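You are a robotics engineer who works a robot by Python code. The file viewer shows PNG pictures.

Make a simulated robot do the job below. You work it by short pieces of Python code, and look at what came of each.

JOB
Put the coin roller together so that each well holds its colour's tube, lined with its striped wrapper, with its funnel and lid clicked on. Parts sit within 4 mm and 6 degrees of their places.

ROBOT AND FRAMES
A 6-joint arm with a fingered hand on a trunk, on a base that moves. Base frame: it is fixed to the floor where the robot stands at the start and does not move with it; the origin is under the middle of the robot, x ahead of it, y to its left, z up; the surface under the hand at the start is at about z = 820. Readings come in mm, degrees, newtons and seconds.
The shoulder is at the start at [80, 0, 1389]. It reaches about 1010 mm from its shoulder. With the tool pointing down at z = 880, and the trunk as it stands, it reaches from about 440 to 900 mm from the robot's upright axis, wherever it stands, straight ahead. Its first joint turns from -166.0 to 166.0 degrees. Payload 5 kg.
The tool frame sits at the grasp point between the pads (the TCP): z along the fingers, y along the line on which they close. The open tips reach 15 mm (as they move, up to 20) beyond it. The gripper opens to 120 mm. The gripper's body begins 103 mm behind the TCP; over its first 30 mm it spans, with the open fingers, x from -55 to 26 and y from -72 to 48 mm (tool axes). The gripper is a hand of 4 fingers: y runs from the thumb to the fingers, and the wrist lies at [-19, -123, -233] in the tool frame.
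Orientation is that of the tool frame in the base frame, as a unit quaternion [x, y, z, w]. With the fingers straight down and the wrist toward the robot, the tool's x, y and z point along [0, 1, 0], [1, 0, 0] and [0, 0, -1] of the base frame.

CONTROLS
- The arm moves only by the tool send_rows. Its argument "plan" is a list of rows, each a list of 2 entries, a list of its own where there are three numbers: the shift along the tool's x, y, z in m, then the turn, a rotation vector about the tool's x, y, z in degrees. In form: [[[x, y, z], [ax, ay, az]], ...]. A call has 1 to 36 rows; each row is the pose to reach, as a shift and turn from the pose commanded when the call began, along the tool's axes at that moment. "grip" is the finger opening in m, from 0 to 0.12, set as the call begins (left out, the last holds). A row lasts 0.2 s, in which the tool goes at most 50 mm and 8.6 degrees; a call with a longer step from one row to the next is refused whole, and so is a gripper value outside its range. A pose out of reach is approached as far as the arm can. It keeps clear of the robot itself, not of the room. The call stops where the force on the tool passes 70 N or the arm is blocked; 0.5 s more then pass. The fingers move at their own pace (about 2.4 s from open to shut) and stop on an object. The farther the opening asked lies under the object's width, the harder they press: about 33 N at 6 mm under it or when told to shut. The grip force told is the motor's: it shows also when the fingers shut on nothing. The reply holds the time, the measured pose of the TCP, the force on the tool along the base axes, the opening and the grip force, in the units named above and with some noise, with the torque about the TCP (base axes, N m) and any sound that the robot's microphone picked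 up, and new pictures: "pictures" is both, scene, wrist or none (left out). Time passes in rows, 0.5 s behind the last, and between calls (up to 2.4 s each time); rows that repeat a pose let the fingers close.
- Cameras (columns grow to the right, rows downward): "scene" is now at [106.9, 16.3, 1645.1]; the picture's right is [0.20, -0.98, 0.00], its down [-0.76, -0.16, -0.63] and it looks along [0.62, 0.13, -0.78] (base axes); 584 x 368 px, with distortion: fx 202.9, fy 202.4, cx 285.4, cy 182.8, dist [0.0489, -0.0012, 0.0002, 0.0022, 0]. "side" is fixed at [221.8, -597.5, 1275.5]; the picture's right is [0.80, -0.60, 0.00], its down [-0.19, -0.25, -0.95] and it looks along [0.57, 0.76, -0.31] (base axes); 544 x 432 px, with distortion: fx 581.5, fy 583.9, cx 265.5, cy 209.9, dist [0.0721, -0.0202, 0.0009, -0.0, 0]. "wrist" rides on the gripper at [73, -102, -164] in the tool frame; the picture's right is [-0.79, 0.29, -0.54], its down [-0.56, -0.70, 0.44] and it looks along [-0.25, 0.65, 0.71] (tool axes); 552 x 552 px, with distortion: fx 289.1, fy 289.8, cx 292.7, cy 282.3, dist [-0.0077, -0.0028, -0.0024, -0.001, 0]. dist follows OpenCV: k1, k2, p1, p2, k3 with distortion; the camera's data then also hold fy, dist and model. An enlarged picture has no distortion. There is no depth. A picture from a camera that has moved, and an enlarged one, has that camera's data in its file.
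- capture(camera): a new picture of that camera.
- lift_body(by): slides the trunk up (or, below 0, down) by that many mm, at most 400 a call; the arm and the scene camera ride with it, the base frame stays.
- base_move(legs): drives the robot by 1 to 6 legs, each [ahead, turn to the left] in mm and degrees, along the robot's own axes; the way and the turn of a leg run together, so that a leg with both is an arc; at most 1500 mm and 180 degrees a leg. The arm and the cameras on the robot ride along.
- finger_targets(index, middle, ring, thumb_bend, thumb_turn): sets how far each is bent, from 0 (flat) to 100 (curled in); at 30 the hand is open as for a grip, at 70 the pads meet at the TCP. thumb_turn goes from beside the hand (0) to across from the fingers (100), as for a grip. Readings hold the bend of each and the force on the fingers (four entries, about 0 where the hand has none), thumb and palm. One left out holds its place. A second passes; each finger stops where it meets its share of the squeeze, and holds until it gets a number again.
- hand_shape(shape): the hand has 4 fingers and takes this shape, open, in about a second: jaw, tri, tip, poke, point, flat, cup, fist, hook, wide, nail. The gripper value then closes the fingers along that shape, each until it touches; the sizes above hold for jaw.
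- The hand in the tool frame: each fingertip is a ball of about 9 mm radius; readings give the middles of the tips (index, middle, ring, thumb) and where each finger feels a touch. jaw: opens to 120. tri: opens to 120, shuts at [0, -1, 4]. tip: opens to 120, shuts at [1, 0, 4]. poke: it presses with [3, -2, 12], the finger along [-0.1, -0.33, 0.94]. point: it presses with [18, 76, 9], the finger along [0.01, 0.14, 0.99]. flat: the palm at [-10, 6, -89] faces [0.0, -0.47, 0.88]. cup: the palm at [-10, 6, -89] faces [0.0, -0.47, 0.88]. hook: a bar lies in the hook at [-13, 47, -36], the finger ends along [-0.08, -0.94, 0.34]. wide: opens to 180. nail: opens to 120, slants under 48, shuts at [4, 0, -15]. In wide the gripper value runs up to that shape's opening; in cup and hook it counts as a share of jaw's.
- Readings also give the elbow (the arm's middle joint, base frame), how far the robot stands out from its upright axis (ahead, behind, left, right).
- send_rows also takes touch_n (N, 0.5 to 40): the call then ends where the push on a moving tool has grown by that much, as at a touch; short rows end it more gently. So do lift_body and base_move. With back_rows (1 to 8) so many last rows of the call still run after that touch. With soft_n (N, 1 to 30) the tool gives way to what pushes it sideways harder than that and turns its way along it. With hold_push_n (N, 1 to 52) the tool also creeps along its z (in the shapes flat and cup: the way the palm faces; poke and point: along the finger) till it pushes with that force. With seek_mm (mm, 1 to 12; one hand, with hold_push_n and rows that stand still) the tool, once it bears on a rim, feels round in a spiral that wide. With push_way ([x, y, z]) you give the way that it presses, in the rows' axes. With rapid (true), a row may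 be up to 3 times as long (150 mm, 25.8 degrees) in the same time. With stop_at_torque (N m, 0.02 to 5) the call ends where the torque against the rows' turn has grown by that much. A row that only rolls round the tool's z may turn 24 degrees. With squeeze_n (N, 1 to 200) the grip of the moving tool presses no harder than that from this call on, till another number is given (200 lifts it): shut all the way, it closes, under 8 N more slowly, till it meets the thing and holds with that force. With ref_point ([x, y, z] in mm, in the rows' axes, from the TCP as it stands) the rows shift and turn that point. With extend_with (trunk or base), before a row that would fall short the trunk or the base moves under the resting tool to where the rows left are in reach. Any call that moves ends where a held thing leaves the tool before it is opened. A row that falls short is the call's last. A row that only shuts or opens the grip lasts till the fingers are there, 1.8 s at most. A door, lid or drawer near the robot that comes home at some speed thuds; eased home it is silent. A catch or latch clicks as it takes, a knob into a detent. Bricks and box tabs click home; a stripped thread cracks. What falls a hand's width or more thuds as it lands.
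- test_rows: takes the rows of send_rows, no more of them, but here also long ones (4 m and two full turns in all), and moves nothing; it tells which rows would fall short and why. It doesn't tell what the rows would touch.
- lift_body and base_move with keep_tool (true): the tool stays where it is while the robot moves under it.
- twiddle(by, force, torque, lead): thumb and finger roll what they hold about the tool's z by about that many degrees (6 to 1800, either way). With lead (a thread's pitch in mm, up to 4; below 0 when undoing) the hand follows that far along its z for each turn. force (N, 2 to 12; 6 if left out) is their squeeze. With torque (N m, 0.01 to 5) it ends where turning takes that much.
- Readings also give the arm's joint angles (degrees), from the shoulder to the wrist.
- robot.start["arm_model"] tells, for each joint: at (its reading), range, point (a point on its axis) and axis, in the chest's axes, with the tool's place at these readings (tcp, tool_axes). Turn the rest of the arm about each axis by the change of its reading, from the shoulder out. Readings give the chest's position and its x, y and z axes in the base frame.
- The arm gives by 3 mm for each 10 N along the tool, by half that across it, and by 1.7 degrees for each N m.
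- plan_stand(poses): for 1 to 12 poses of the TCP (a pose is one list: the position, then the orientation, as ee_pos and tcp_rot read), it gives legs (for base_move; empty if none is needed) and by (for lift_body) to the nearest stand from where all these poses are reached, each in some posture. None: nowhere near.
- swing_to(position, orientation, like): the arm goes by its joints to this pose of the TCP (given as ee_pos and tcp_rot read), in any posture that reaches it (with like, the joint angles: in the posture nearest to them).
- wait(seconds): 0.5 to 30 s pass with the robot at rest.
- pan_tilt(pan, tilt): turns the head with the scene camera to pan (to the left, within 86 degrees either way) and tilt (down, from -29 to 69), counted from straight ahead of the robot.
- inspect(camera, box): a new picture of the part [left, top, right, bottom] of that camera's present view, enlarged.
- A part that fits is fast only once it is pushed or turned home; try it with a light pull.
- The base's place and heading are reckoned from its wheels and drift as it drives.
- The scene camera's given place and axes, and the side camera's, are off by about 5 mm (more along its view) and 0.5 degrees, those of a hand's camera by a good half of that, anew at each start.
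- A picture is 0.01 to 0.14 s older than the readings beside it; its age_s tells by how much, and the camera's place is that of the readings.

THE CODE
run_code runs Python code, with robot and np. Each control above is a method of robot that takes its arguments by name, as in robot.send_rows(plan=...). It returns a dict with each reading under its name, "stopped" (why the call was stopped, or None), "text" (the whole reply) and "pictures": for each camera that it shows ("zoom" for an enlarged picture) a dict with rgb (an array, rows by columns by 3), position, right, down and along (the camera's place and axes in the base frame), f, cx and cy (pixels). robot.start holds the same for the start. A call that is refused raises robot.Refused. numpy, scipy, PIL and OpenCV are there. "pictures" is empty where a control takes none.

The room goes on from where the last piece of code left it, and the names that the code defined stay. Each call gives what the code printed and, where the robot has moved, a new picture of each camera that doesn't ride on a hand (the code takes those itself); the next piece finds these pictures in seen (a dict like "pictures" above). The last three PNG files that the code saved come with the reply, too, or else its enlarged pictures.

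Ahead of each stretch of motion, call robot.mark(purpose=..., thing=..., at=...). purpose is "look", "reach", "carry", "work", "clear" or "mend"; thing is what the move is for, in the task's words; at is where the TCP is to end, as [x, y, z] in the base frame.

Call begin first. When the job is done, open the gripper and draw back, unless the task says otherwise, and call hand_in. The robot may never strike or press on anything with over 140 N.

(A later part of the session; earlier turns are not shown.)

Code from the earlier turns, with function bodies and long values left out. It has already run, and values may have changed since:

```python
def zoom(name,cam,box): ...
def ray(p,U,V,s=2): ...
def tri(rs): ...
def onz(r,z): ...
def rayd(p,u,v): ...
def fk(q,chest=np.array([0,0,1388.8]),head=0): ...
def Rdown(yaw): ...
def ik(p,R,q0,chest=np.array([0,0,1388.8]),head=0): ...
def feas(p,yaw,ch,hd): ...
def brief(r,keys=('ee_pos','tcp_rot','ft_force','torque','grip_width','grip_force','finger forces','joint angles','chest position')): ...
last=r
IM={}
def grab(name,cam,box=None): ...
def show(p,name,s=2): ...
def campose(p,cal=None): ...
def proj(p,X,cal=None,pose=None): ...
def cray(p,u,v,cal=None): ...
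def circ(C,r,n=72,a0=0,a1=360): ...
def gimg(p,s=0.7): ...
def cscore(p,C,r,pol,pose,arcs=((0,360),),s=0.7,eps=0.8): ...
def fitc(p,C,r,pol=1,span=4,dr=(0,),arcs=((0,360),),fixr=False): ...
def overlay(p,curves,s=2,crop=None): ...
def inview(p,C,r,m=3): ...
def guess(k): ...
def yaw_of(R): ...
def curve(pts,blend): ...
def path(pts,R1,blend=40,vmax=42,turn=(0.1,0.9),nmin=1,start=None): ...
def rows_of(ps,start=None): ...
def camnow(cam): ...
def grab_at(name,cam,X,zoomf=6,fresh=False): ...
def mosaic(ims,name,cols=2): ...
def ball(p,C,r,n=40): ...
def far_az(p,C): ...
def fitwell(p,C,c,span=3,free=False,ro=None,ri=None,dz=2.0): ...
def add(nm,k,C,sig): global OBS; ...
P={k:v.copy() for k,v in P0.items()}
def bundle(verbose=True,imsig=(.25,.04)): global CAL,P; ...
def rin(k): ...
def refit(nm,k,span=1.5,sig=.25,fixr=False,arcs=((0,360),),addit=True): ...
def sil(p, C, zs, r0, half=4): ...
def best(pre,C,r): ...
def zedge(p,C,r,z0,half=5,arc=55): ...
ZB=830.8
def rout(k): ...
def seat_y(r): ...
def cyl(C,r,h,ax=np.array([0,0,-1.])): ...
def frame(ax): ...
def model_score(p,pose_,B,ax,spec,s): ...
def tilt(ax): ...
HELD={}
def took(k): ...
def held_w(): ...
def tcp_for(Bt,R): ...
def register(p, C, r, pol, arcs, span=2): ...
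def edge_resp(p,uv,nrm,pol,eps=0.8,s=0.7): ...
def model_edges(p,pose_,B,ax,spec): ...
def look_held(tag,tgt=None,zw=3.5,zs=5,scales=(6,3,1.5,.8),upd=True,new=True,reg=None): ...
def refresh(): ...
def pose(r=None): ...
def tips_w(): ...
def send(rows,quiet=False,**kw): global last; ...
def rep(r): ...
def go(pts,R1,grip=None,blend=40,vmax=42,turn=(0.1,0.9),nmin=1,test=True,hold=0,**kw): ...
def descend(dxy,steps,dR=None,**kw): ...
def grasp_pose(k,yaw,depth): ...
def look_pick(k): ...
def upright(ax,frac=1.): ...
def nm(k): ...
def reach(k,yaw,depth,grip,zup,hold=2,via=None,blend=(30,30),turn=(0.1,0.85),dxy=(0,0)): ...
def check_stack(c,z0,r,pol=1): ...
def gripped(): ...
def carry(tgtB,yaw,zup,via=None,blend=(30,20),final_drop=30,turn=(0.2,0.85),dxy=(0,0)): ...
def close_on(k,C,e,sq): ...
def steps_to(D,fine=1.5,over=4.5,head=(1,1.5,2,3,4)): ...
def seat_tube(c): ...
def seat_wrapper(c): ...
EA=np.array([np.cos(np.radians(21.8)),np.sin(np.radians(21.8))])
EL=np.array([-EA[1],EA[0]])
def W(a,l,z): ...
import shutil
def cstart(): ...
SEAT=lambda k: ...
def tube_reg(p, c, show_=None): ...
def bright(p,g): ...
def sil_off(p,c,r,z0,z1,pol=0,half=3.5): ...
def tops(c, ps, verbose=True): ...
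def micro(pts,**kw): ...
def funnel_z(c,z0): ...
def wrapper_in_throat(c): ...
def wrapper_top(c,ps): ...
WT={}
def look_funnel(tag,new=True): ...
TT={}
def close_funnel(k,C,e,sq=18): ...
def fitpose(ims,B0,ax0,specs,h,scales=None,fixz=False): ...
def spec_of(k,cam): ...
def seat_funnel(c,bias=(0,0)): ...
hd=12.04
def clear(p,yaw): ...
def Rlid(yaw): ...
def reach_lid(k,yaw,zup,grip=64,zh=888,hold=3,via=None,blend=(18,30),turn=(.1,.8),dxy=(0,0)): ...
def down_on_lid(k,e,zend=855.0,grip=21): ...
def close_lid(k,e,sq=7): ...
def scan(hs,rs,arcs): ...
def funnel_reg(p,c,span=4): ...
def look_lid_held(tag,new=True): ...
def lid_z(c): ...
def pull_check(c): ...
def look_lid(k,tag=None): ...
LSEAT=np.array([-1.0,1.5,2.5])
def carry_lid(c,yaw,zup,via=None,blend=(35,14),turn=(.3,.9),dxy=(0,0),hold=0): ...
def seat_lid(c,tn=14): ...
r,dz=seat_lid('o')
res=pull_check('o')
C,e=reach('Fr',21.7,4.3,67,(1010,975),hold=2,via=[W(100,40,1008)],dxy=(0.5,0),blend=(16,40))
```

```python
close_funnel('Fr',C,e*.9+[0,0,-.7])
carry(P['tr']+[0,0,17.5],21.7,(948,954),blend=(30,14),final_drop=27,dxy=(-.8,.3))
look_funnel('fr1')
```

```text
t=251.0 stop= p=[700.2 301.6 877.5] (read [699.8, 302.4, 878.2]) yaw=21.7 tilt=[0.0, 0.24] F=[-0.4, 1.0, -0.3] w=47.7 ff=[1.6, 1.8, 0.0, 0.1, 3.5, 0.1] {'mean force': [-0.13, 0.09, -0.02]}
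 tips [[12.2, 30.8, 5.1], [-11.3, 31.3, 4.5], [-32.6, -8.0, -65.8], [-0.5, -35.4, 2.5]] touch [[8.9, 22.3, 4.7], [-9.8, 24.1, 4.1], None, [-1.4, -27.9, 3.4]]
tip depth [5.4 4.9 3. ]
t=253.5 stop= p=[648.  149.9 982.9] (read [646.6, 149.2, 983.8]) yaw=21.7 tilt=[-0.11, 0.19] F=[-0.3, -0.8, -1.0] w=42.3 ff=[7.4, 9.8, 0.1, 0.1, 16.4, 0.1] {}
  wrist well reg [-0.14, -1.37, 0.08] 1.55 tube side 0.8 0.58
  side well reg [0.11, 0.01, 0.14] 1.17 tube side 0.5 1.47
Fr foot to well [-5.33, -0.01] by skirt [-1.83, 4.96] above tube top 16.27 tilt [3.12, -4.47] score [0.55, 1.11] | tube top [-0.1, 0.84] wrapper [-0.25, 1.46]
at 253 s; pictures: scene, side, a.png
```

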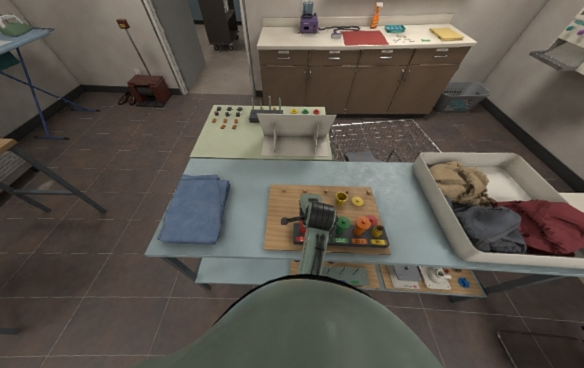

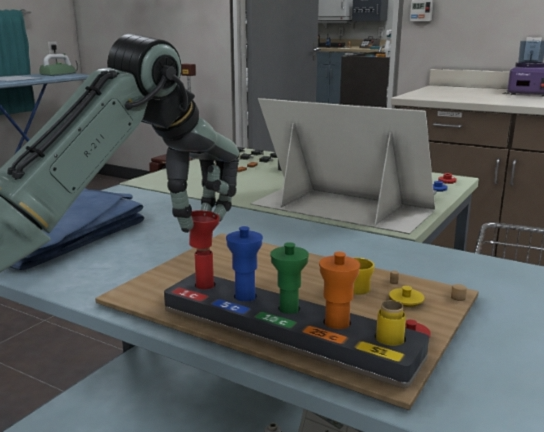

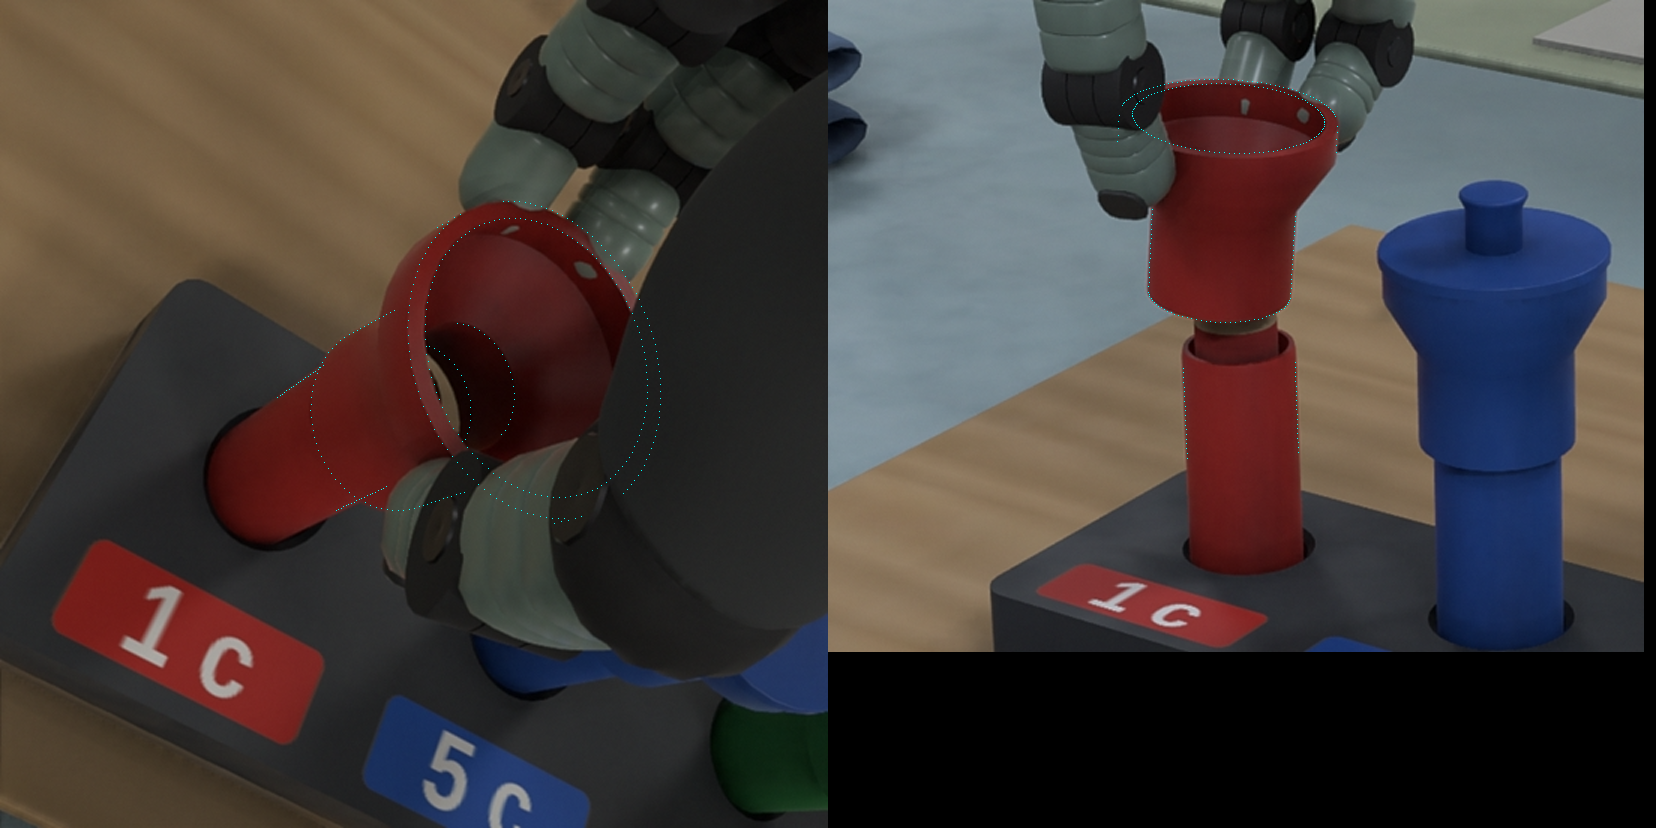

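```python
def seat_funnel(c,bias=(0,0),head=(.5,1,1.5),nlat=3):
    B,ax=held_w();H=P['H'+c];aim=(TT[c]+WT[c])/2
    if np.linalg.norm(aim-WT[c])>.5: aim=WT[c]+(aim-WT[c])*.5/np.linalg.norm(aim-WT[c])
    d=H[:2]+aim-B[:2]+bias;D=B[2]-P['t'+c][2]
    head=list(head);rest=D-4-sum(head);n=int(np.ceil(rest/3))
    robot.mark(purpose='work',thing=nm('F'+c),at=(pose()[0]+[d[0],d[1],-D-9.6]).round().tolist())
    r=descend(d,head+[rest/n]*n+[1.5]*13,dR=upright(ax),nlat=nlat,touch_n=5)
    zf,zt,p=funnel_z(c,held_w()[0][2]+47.3);return r,zf-P['t'+c][2]
r,dz=seat_funnel('r',head=(0,.4,.8,1.3),nlat=4)
show(bright(grab_at('x','wrist',held_w()[0]+[0,0,20],4.5,fresh=True),2),'a',1.3);show(IM['chk'],'b',1.3)
```

```text
t=258.2 stop=stopped in row 21: the force on the tool changed by as much  p=[650.1 154.2 958.3] (read [650.3, 155.0, 957.4]) yaw=21.8 tilt=[3.32, -4.29] F=[0.1, -0.9, 1.4] w=42.4 ff=[7.4, 9.8, 0.0, 0.0, 16.7, 0.0] {'heard': 'snap'}
r funnel foot z 912.3 ( -9.0 from tube top ) rim z 959.8 side offset 0.65
at 258 s; pictures: scene, side, a.png, b.png
```

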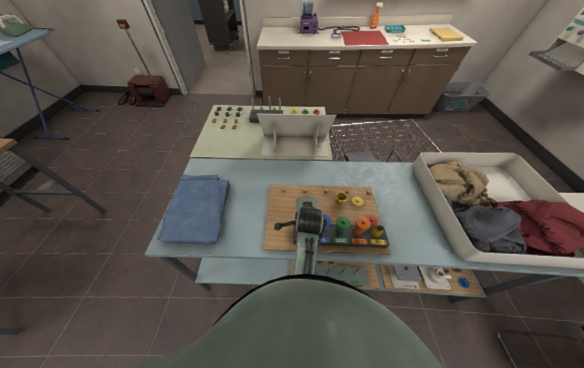

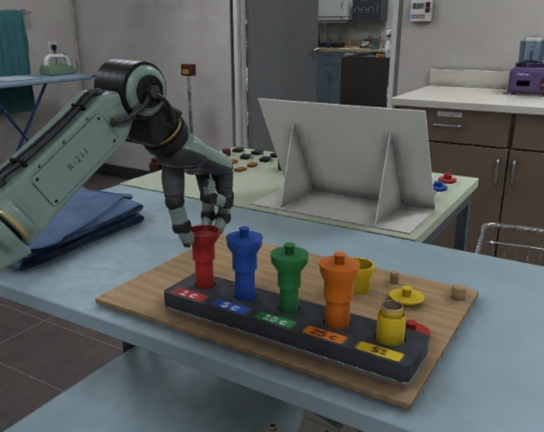

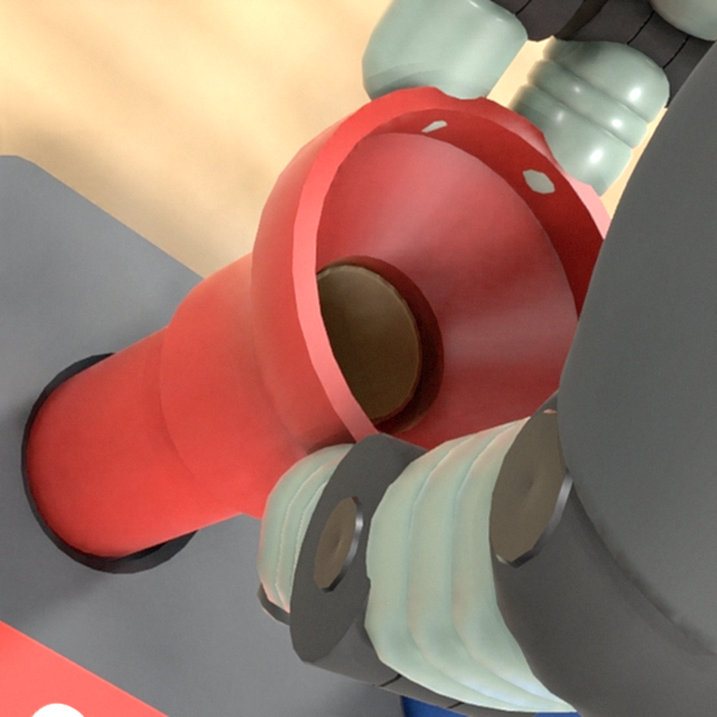

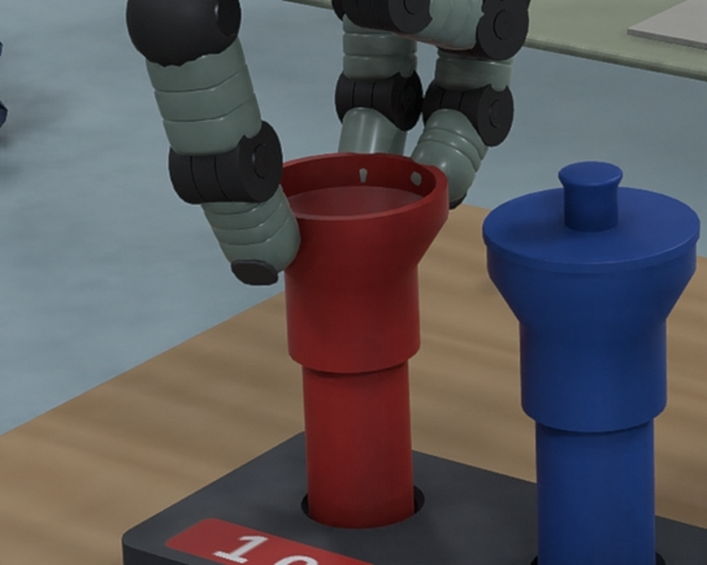

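```python
P['fr']=np.array([*P['Hr'][:2],959.5])
print('Lr a,l',(P['Lr'][:2]-P['Hg'][:2])@EA,(P['Lr'][:2]-P['Hg'][:2])@EL,'Lb',(P['Lb'][:2]-P['Hg'][:2])@EA)
ch=np.array(last['chest position'])
for yaw in (67,72,77,82):
    for z in (855,890,980):
        q,e=ik(np.array([*P['Lr'][:2],z]),Rlid(yaw),[35,45,0,40,30,-90,-90],ch,hd);print(yaw,z,round(e,1),np.round(q))
st=cstart()
for yaw in (72,77):
    R=Rlid(yaw);g=P['Lr']-R@LSEAT;g[2]=855
    print(yaw,robot.test_rows(plan=rows_of([(st[0]+[0,0,50],st[1]),(np.array([g[0],g[1],990]),R),(np.array([g[0],g[1],888]),R),(g,R)],st))['text'])
```

```text
Lr a,l 74.97302712451754 -162.39362023524035 Lb 75.05910721269011
67 855 0.0 [ 38.  45.   0.  34.  40. -84. -99.]
67 890 0.0 [ 38.  43.   0.  45.  39. -90. -94.]
67 980 0.0 [  38.   42.    0.   61.   40. -102.  -84.]
72 855 0.0 [  38.   50.    0.   23.   39.  -83. -106.]
72 890 0.0 [  38.   46.    0.   39.   39.  -91. -100.]
72 980 0.0 [  38.   44.    0.   56.   40. -103.  -89.]
77 855 4.5 [  38.   56.    0.   12.   39.  -80. -114.]
77 890 0.0 [  38.   50.    0.   31.   38.  -91. -106.]
77 980 0.0 [  38.   47.    0.   52.   40. -105.  -94.]
82 855 11.7 [  37.   56.    0.   12.   38.  -82. -117.]
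82 890 0.0 [  37.   57.    0.   16.   37.  -87. -114.]
82 980 0.0 [  37.   49.    0.   47.   39. -106.  -99.]
72 every row is in reach
fingertips at the last pose, as now bent (base frame): [[835.0, -92.0, 852.0], [858.0, -96.0, 851.0], [867.0, -140.0, 931.0], [828.0, -154.0, 850.0]]
77 would fall short: row 4 (row 4: the arm is stretched; short by 10.0 mm and 0.0 degrees; the last pose is in reach with the trunk moved by -150.0 mm; with extend_with the robot looks for a place from which the rows are in reach)
fingertips at the last pose, as now bent (base frame): [[833.0, -92.0, 852.0], [856.0, -94.0, 851.0], [868.0, -138.0, 931.0], [831.0, -155.0, 850.0]]
at 258 s; pictures: scene, side
```

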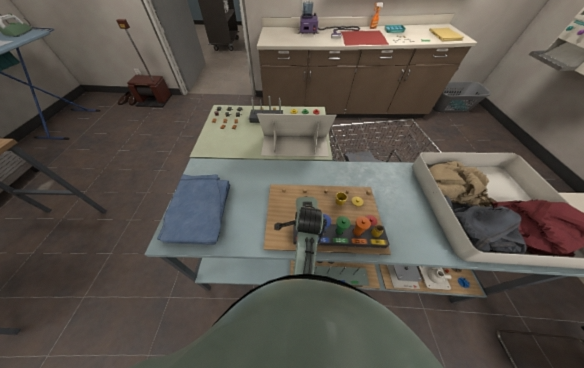

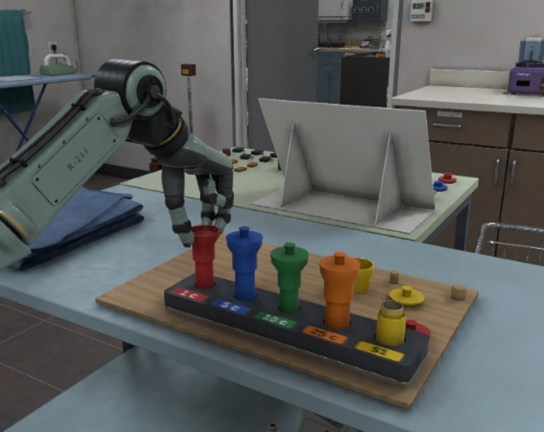

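```python
C,e=reach_lid('Lr',63,(1012,985),grip=64,zh=889,hold=3,via=[W(95,70,1010)],blend=(20,35),turn=(.12,.75),dxy=(-1,1))
print(last.get('touch'));funnel_z('r',959.5)
a=grab_at('x','side',pose()[0]+[0,0,60],3,fresh=True);b=grab_at('y','scene',pose()[0]+[0,0,30],6,fresh=True);mosaic([overlay(a,[],1.4),overlay(b,[],1.4)],'b')
```

```text
t=263.3 stop= p=[ 835.6 -118.9  886.9] (read [836.6, -120.7, 886.9]) yaw=63.1 tilt=[1.3, 2.39] F=[0.1, -0.4, -0.7] w=64.0 ff=[0.0, 0.0, 0.0, 0.0, 0.0, 0.0] {}
Lr seen at [ 837.7 -117.6  854.4] vs map [-1.8  3. ] score 0.63 hand should shift [0.5 0.3] tips over knob top [29.1 29.6 26.8]
None
r funnel foot z 912.1 ( -9.3 from tube top ) rim z 959.5 side offset 0.2
at 263 s; pictures: scene, side, a.png, b.png
```

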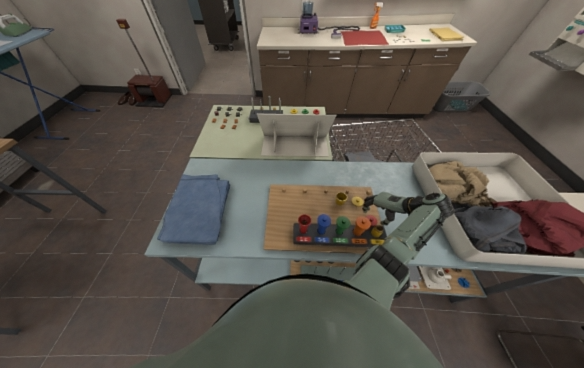

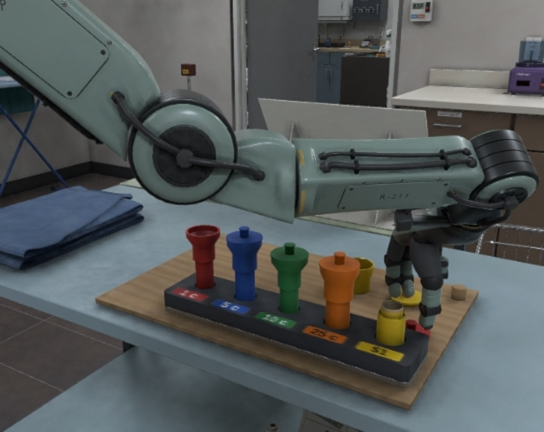

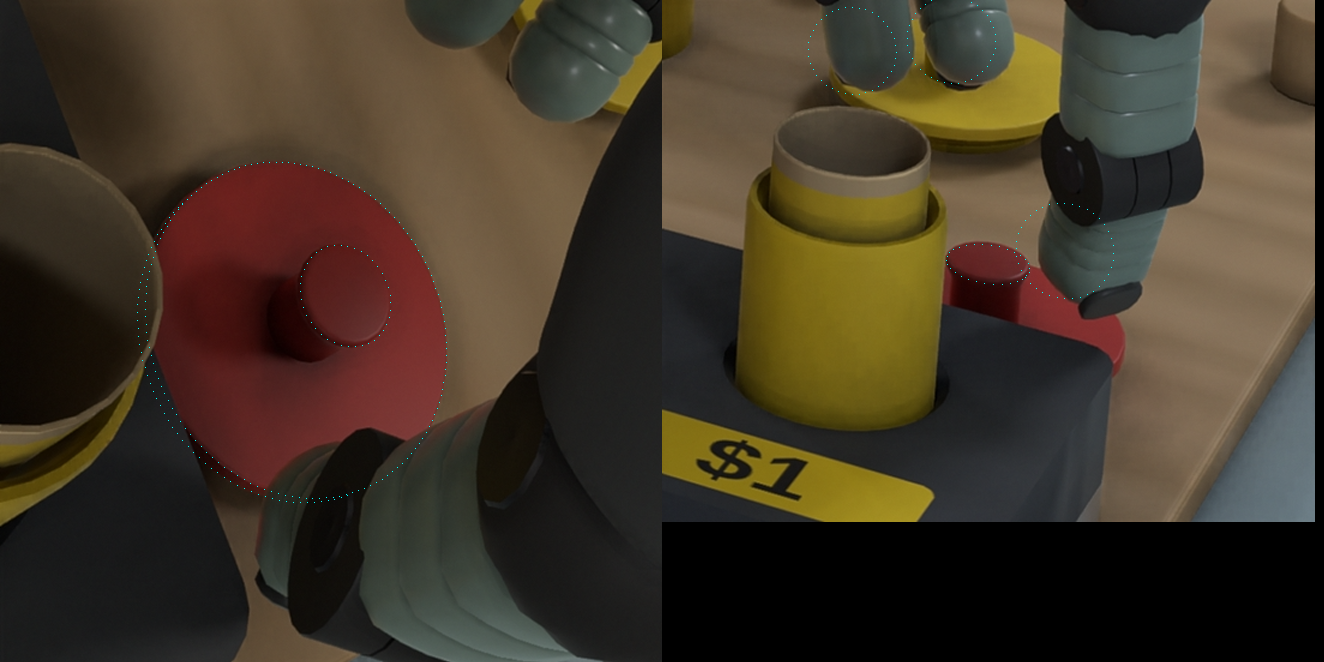

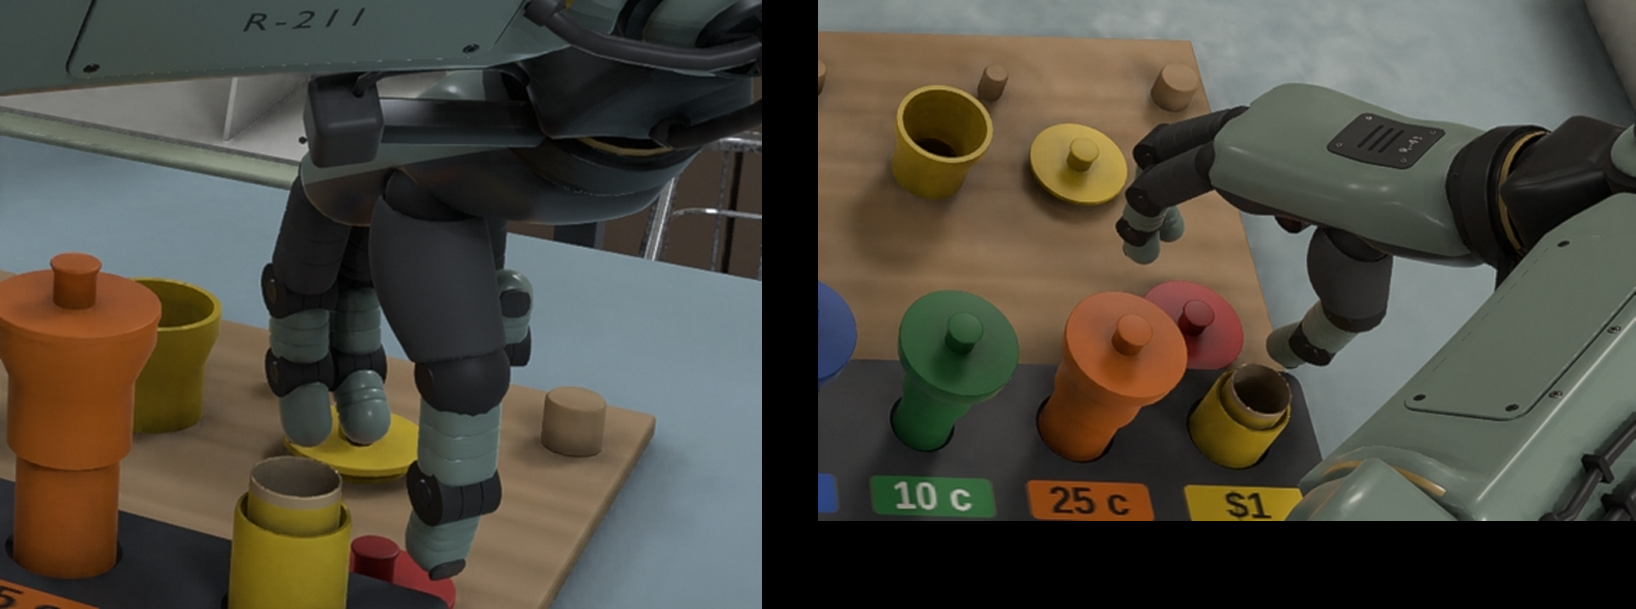

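```python
wrapper_top('y',[IM['y'],grab_at('x','side',P['ty']-[0,0,12],6,fresh=True)])
C,e=down_on_lid('Lr',e,grip=19)
assert np.linalg.norm(e)<3.5
close_lid('Lr',e*0,8)
C,e=look_lid('Lr')
```

```text
wrapper in scene [0.78, -0.22] 1.67 reg [0.42, -0.55, 0.39]
  wrapper in side [1.43, 0.99] 1.22 reg [0.33, 0.11, 0.56]
y wrapper top [0.25, -0.01, 13.39] [0.01, 0.01]
t=266.7 stop=stopped in row 13: the force on the tool changed by as much  p=[ 836.4 -119.9  857.1] (read [838.1, -120.3, 858.5]) yaw=63.0 tilt=[1.31, 2.42] F=[0.3, 0.2, 1.4] w=18.6 ff=[0.0, 0.1, 0.0, 0.0, 0.6, 0.0] {}
 touch [None, None, None, [5.0, -24.1, 14.9]] tips [[12.2, 18.9, 4.7], [-10.7, 17.7, 4.2], [-33.7, -8.7, -64.1], [1.0, -19.4, 2.1]]
Lr seen at [ 845.4 -121.4  854.4] vs map [ 6.  -0.8] score 0.35 hand should shift [ 7.4 -2.4] tips over knob top [-1.2 -0.7 -0.4]
Traceback (most recent call last):
  File "code82", line 3, in <module>
    assert np.linalg.norm(e)<3.5
           ^^^^^^^^^^^^^^^^^^^^^
AssertionError
at 267 s; pictures: scene, side, a.png
```

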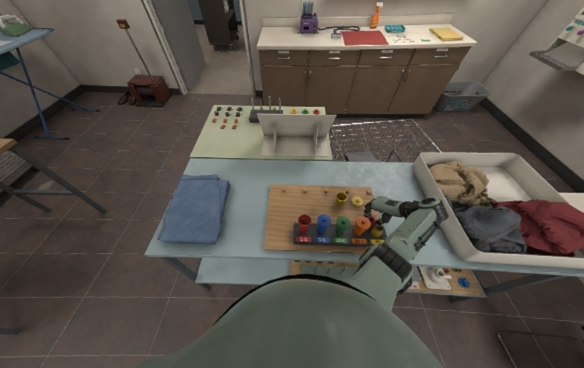

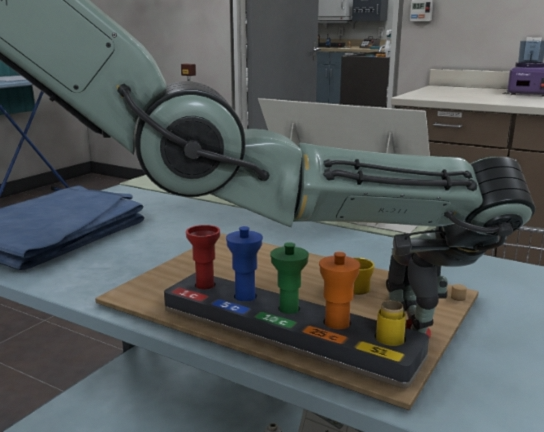

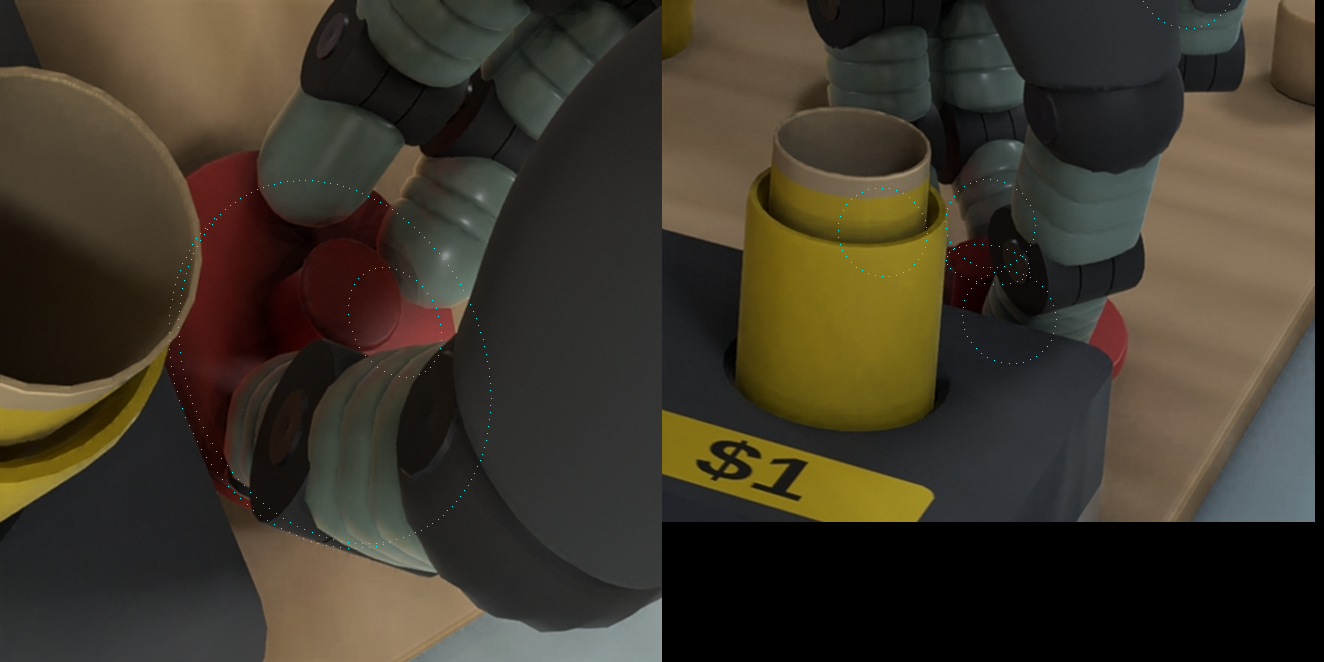

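```python
close_lid('Lr',np.zeros(3),8);gripped()
show(grab_at('x','wrist',P['Lr'],4.2,fresh=True),'b',1.2)
carry_lid('r',21.7,(965,982),via=[W(88,135,984)],turn=(.25,.85),dxy=(0,-1));print(last.get('touch'))
look_lid_held('lr1')
```

```text
t=267.4 stop= p=[ 837.8 -119.3  857.4] (read [836.9, -120.8, 859.5]) yaw=63.0 tilt=[1.26, 2.37] F=[0.6, 0.3, 2.0] w=4.2 ff=[1.4, 1.4, 0.0, 0.0, 3.6, 0.1] {'mean force': [0.02, -0.01, 1.17]}
 tips [[12.5, 12.5, 5.4], [-10.8, 12.8, 4.6], [-33.7, -8.7, -64.1], [-0.7, -14.7, 3.7]] touch [[5.6, 8.4, 4.7], [-5.5, 8.4, 3.1], None, [1.6, -11.5, 9.3]] 5.3
t=271.0 stop= p=[647.9 149.3 988.9] (read [647.6, 148.8, 989.3]) yaw=21.8 tilt=[-0.25, 0.03] F=[0.2, -0.3, -0.9] w=7.2 ff=[4.4, 3.4, 0.0, 0.1, 6.7, 0.1] {}
[[7.4, 8.2, 5.2], [-7.0, 8.7, 2.3], None, [1.3, -7.5, 2.8]]
 funnel in wrist [0.24, 1.74, 0.25] 0.53
 funnel in side [-0.12, 0.07, -0.04] 1.07
Lr plug foot to funnel rim [-1.1, -0.94, 5.21] tilt [-0.12, 2.86] score [0.89, 1.11] in tool [-2.8  1.  24.2] [0.049, 0.013, -0.999]
at 271 s; pictures: scene, side, b.png, a.png
```

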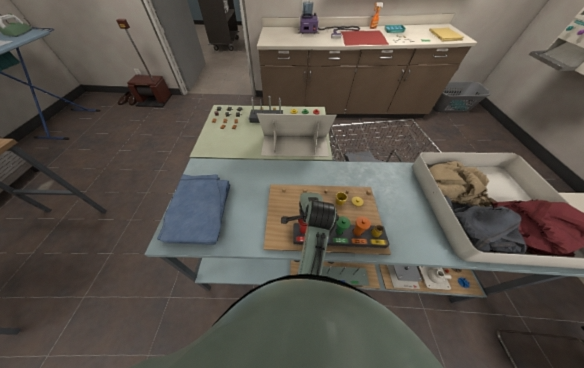

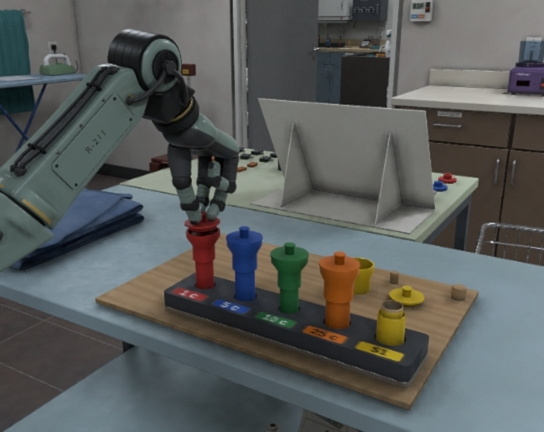

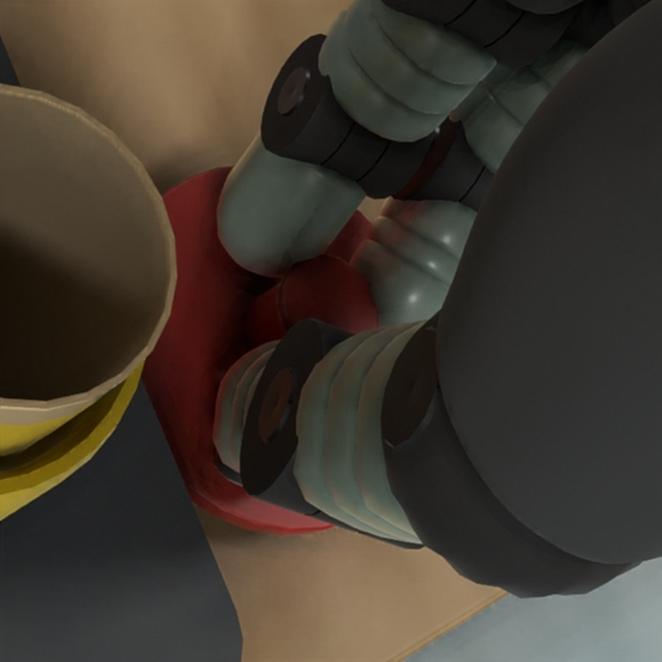

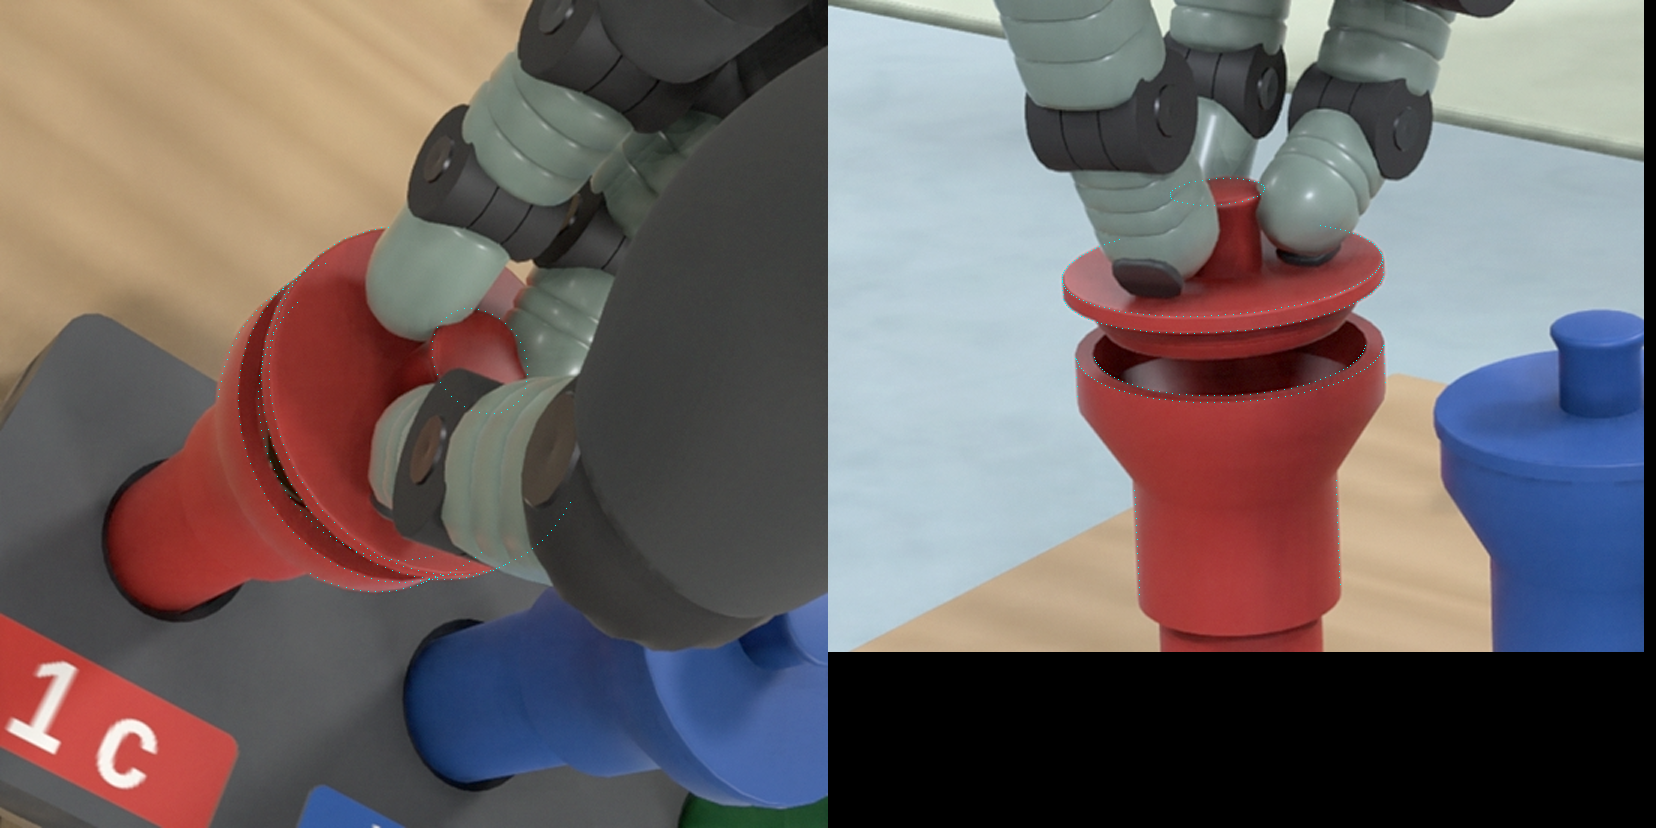

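```python
r,dz=seat_lid('r');shutil.copy('a.png','c.png')
assert r.get('heard')=='snap' and abs(dz)<.8
res=pull_check('r');print(res)
assert res[0]>2 and abs(res[1])<.8
C,e=reach('Fy',21.7,4.3,67,(1016,985),hold=2,via=[W(100,90,1014)],dxy=(-.5,0),blend=(16,40))
print(last.get('touch'))
```

```text
t=274.7 stop=stopped in row 16: the force on the tool changed by as much  p=[648.7 148.5 977.7] (read [648.9, 149.6, 976.8]) yaw=21.7 tilt=[-0.45, 2.51] F=[0.3, 0.4, 1.7] w=5.3 ff=[4.5, 6.7, 0.0, 0.1, 9.5, 0.1] {'heard': 'snap'}
r lid underside over nominal rim -0.3 side 0.1 tilt [-0.1, 0.3] score 0.88
r funnel foot z 912.0 ( -9.4 from tube top ) rim z 964.3 side offset 0.05
r funnel foot z 915.6 ( -5.8 from tube top ) rim z 967.8 side offset -0.05
r lid underside over nominal rim 3.2 side -0.1 tilt [-0.3, 0.6] score 0.88
funnel rose 3.6 lid rose to 3.2 F [0.4, -0.2, -1.5]
t=277.7 stop=stopped in row 6: the force on the tool changed by as much a p=[648.3 148.5 976.1] (read [648.1, 149.1, 977.2]) yaw=21.7 tilt=[-0.27, 2.48] F=[-1.3, -0.2, -0.1] w=7.1 ff=[2.8, 5.7, 0.0, 0.0, 6.9, 0.1] {}
r funnel foot z 912.3 ( -9.1 from tube top ) rim z 965.0 side offset 0.25
r lid underside over nominal rim -0.1 side -0.0 tilt [-0.7, 0.6] score 0.89
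(np.float64(3.60000000000025), np.float64(0.3000000000000682), np.float64(-0.06997963356031806))
t=282.7 stop= p=[887.6  37.9 877.8] (read [888.4, 37.8, 878.9]) yaw=21.5 tilt=[0.06, 0.21] F=[0.2, -0.2, 0.1] w=65.4 ff=[0.0, 0.0, 0.0, 0.1, 0.0, 0.0] {}
Fy seen at [888.4  39.2 877.9] vs map [-1.5  0.3] score 0.79 hand should shift [-0.2  2.3] tip depth [5.8 4.3 3.1]
None
at 283 s; pictures: scene, side, c.png, b.png, a.png
```

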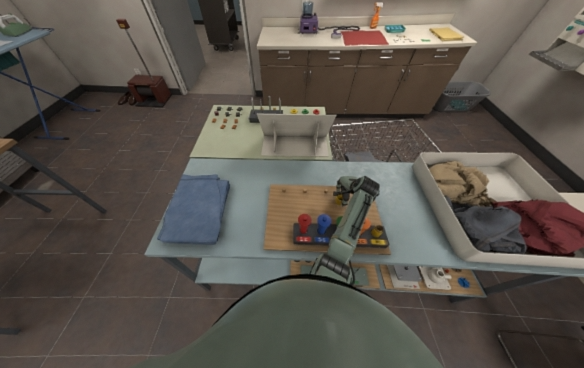

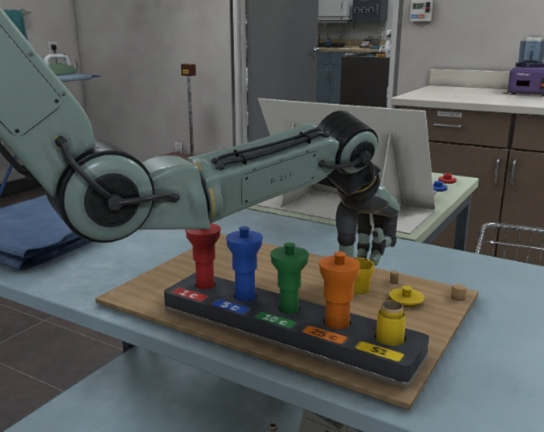

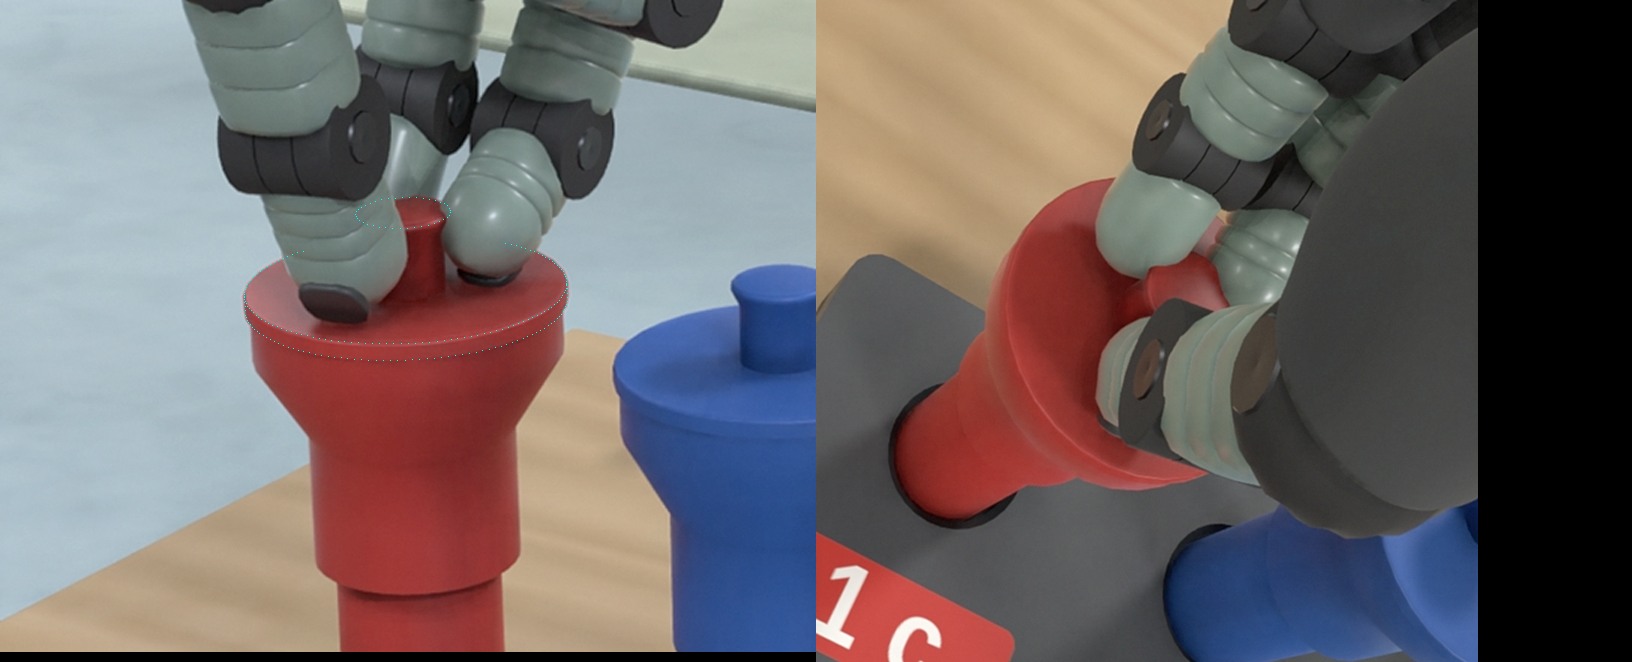

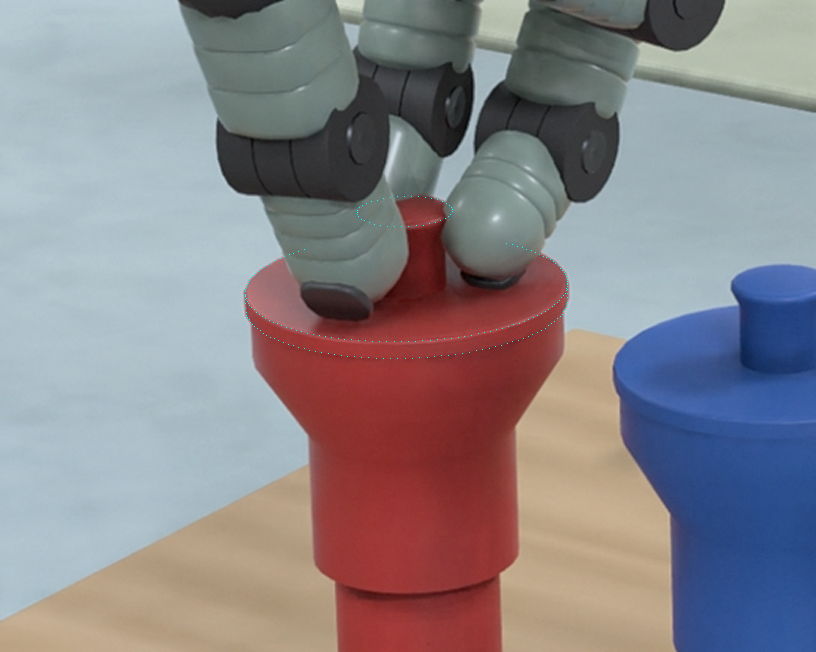

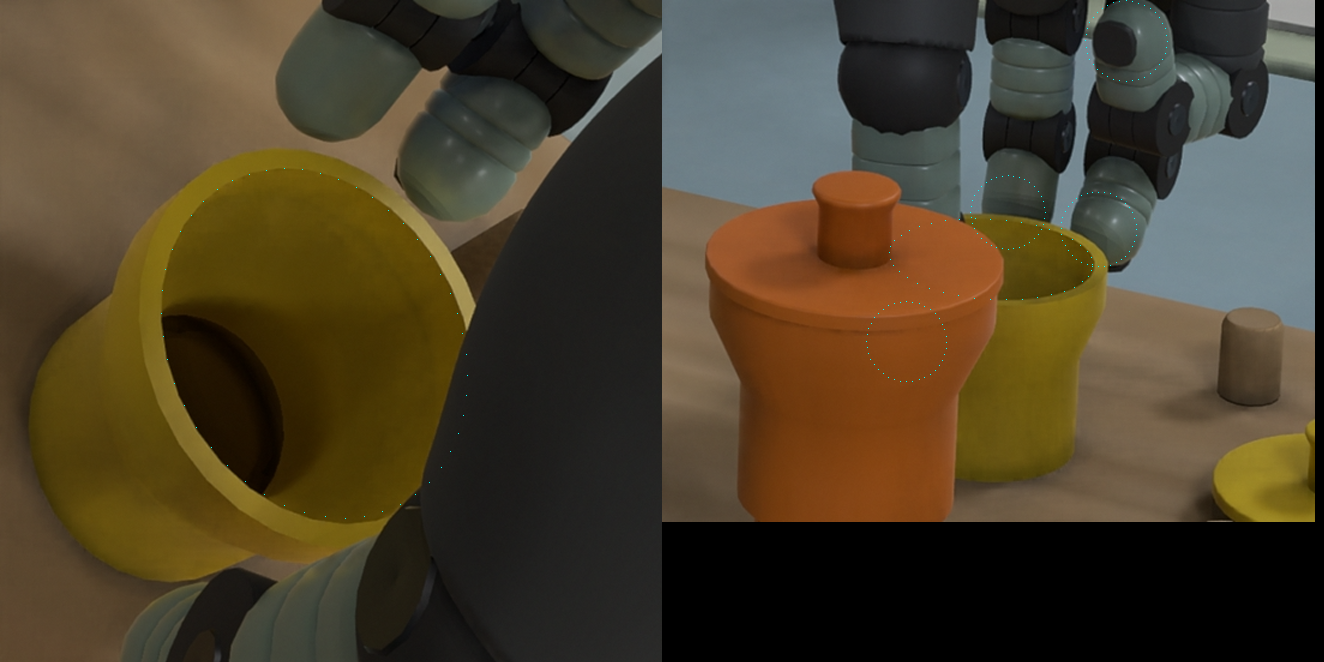

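```python
st=cstart();send(rows_of([(st[0]+e*.9,st[1])]*7,st),grip=0,squeeze_n=18);gripped()
p,R=pose();HELD.update(k='Fy',B=np.array([-3.,0,p[2]-ZB-1]),ax=np.array([0,0,-1.]));print(last['grip_force'])
carry(P['ty']+[0,0,18],15,(915,935),via=[W(105,-152,935)],blend=(30,14),final_drop=27,dxy=(-.5,.3))
look_funnel('fy1')
```

```text
t=284.6 stop= p=[886.7  40.5 876.3] (read [888.0, 40.5, 878.4]) yaw=21.6 tilt=[0.08, 0.27] F=[-0.1, 0.6, -0.4] w=45.2 ff=[8.8, 8.4, 0.1, 0.1, 17.1, 0.0] {'mean force': [-0.03, 0.21, 0.27]}
18.1
t=287.3 stop= p=[ 768.5 -141.   964.4] (read [769.7, -139.7, 965.5]) yaw=15.2 tilt=[-0.04, 0.14] F=[-0.4, 0.4, -0.2] w=45.2 ff=[8.7, 8.6, 0.1, 0.1, 17.1, 0.0] {}
  wrist well reg [2.06, -1.02, 1.1] 1.32 tube side -0.5 1.13
  side well reg [0.42, 0.0, 0.56] 0.48 tube side 0.2 1.02
Fy foot to well [2.47, -0.02] by skirt [2.54, -0.02] above tube top 18.11 tilt [0.29, -0.63] score [0.4, 1.1] | tube top [-0.66, -0.29] wrapper [0.25, -0.01]
at 287 s; pictures: scene, side, a.png
```

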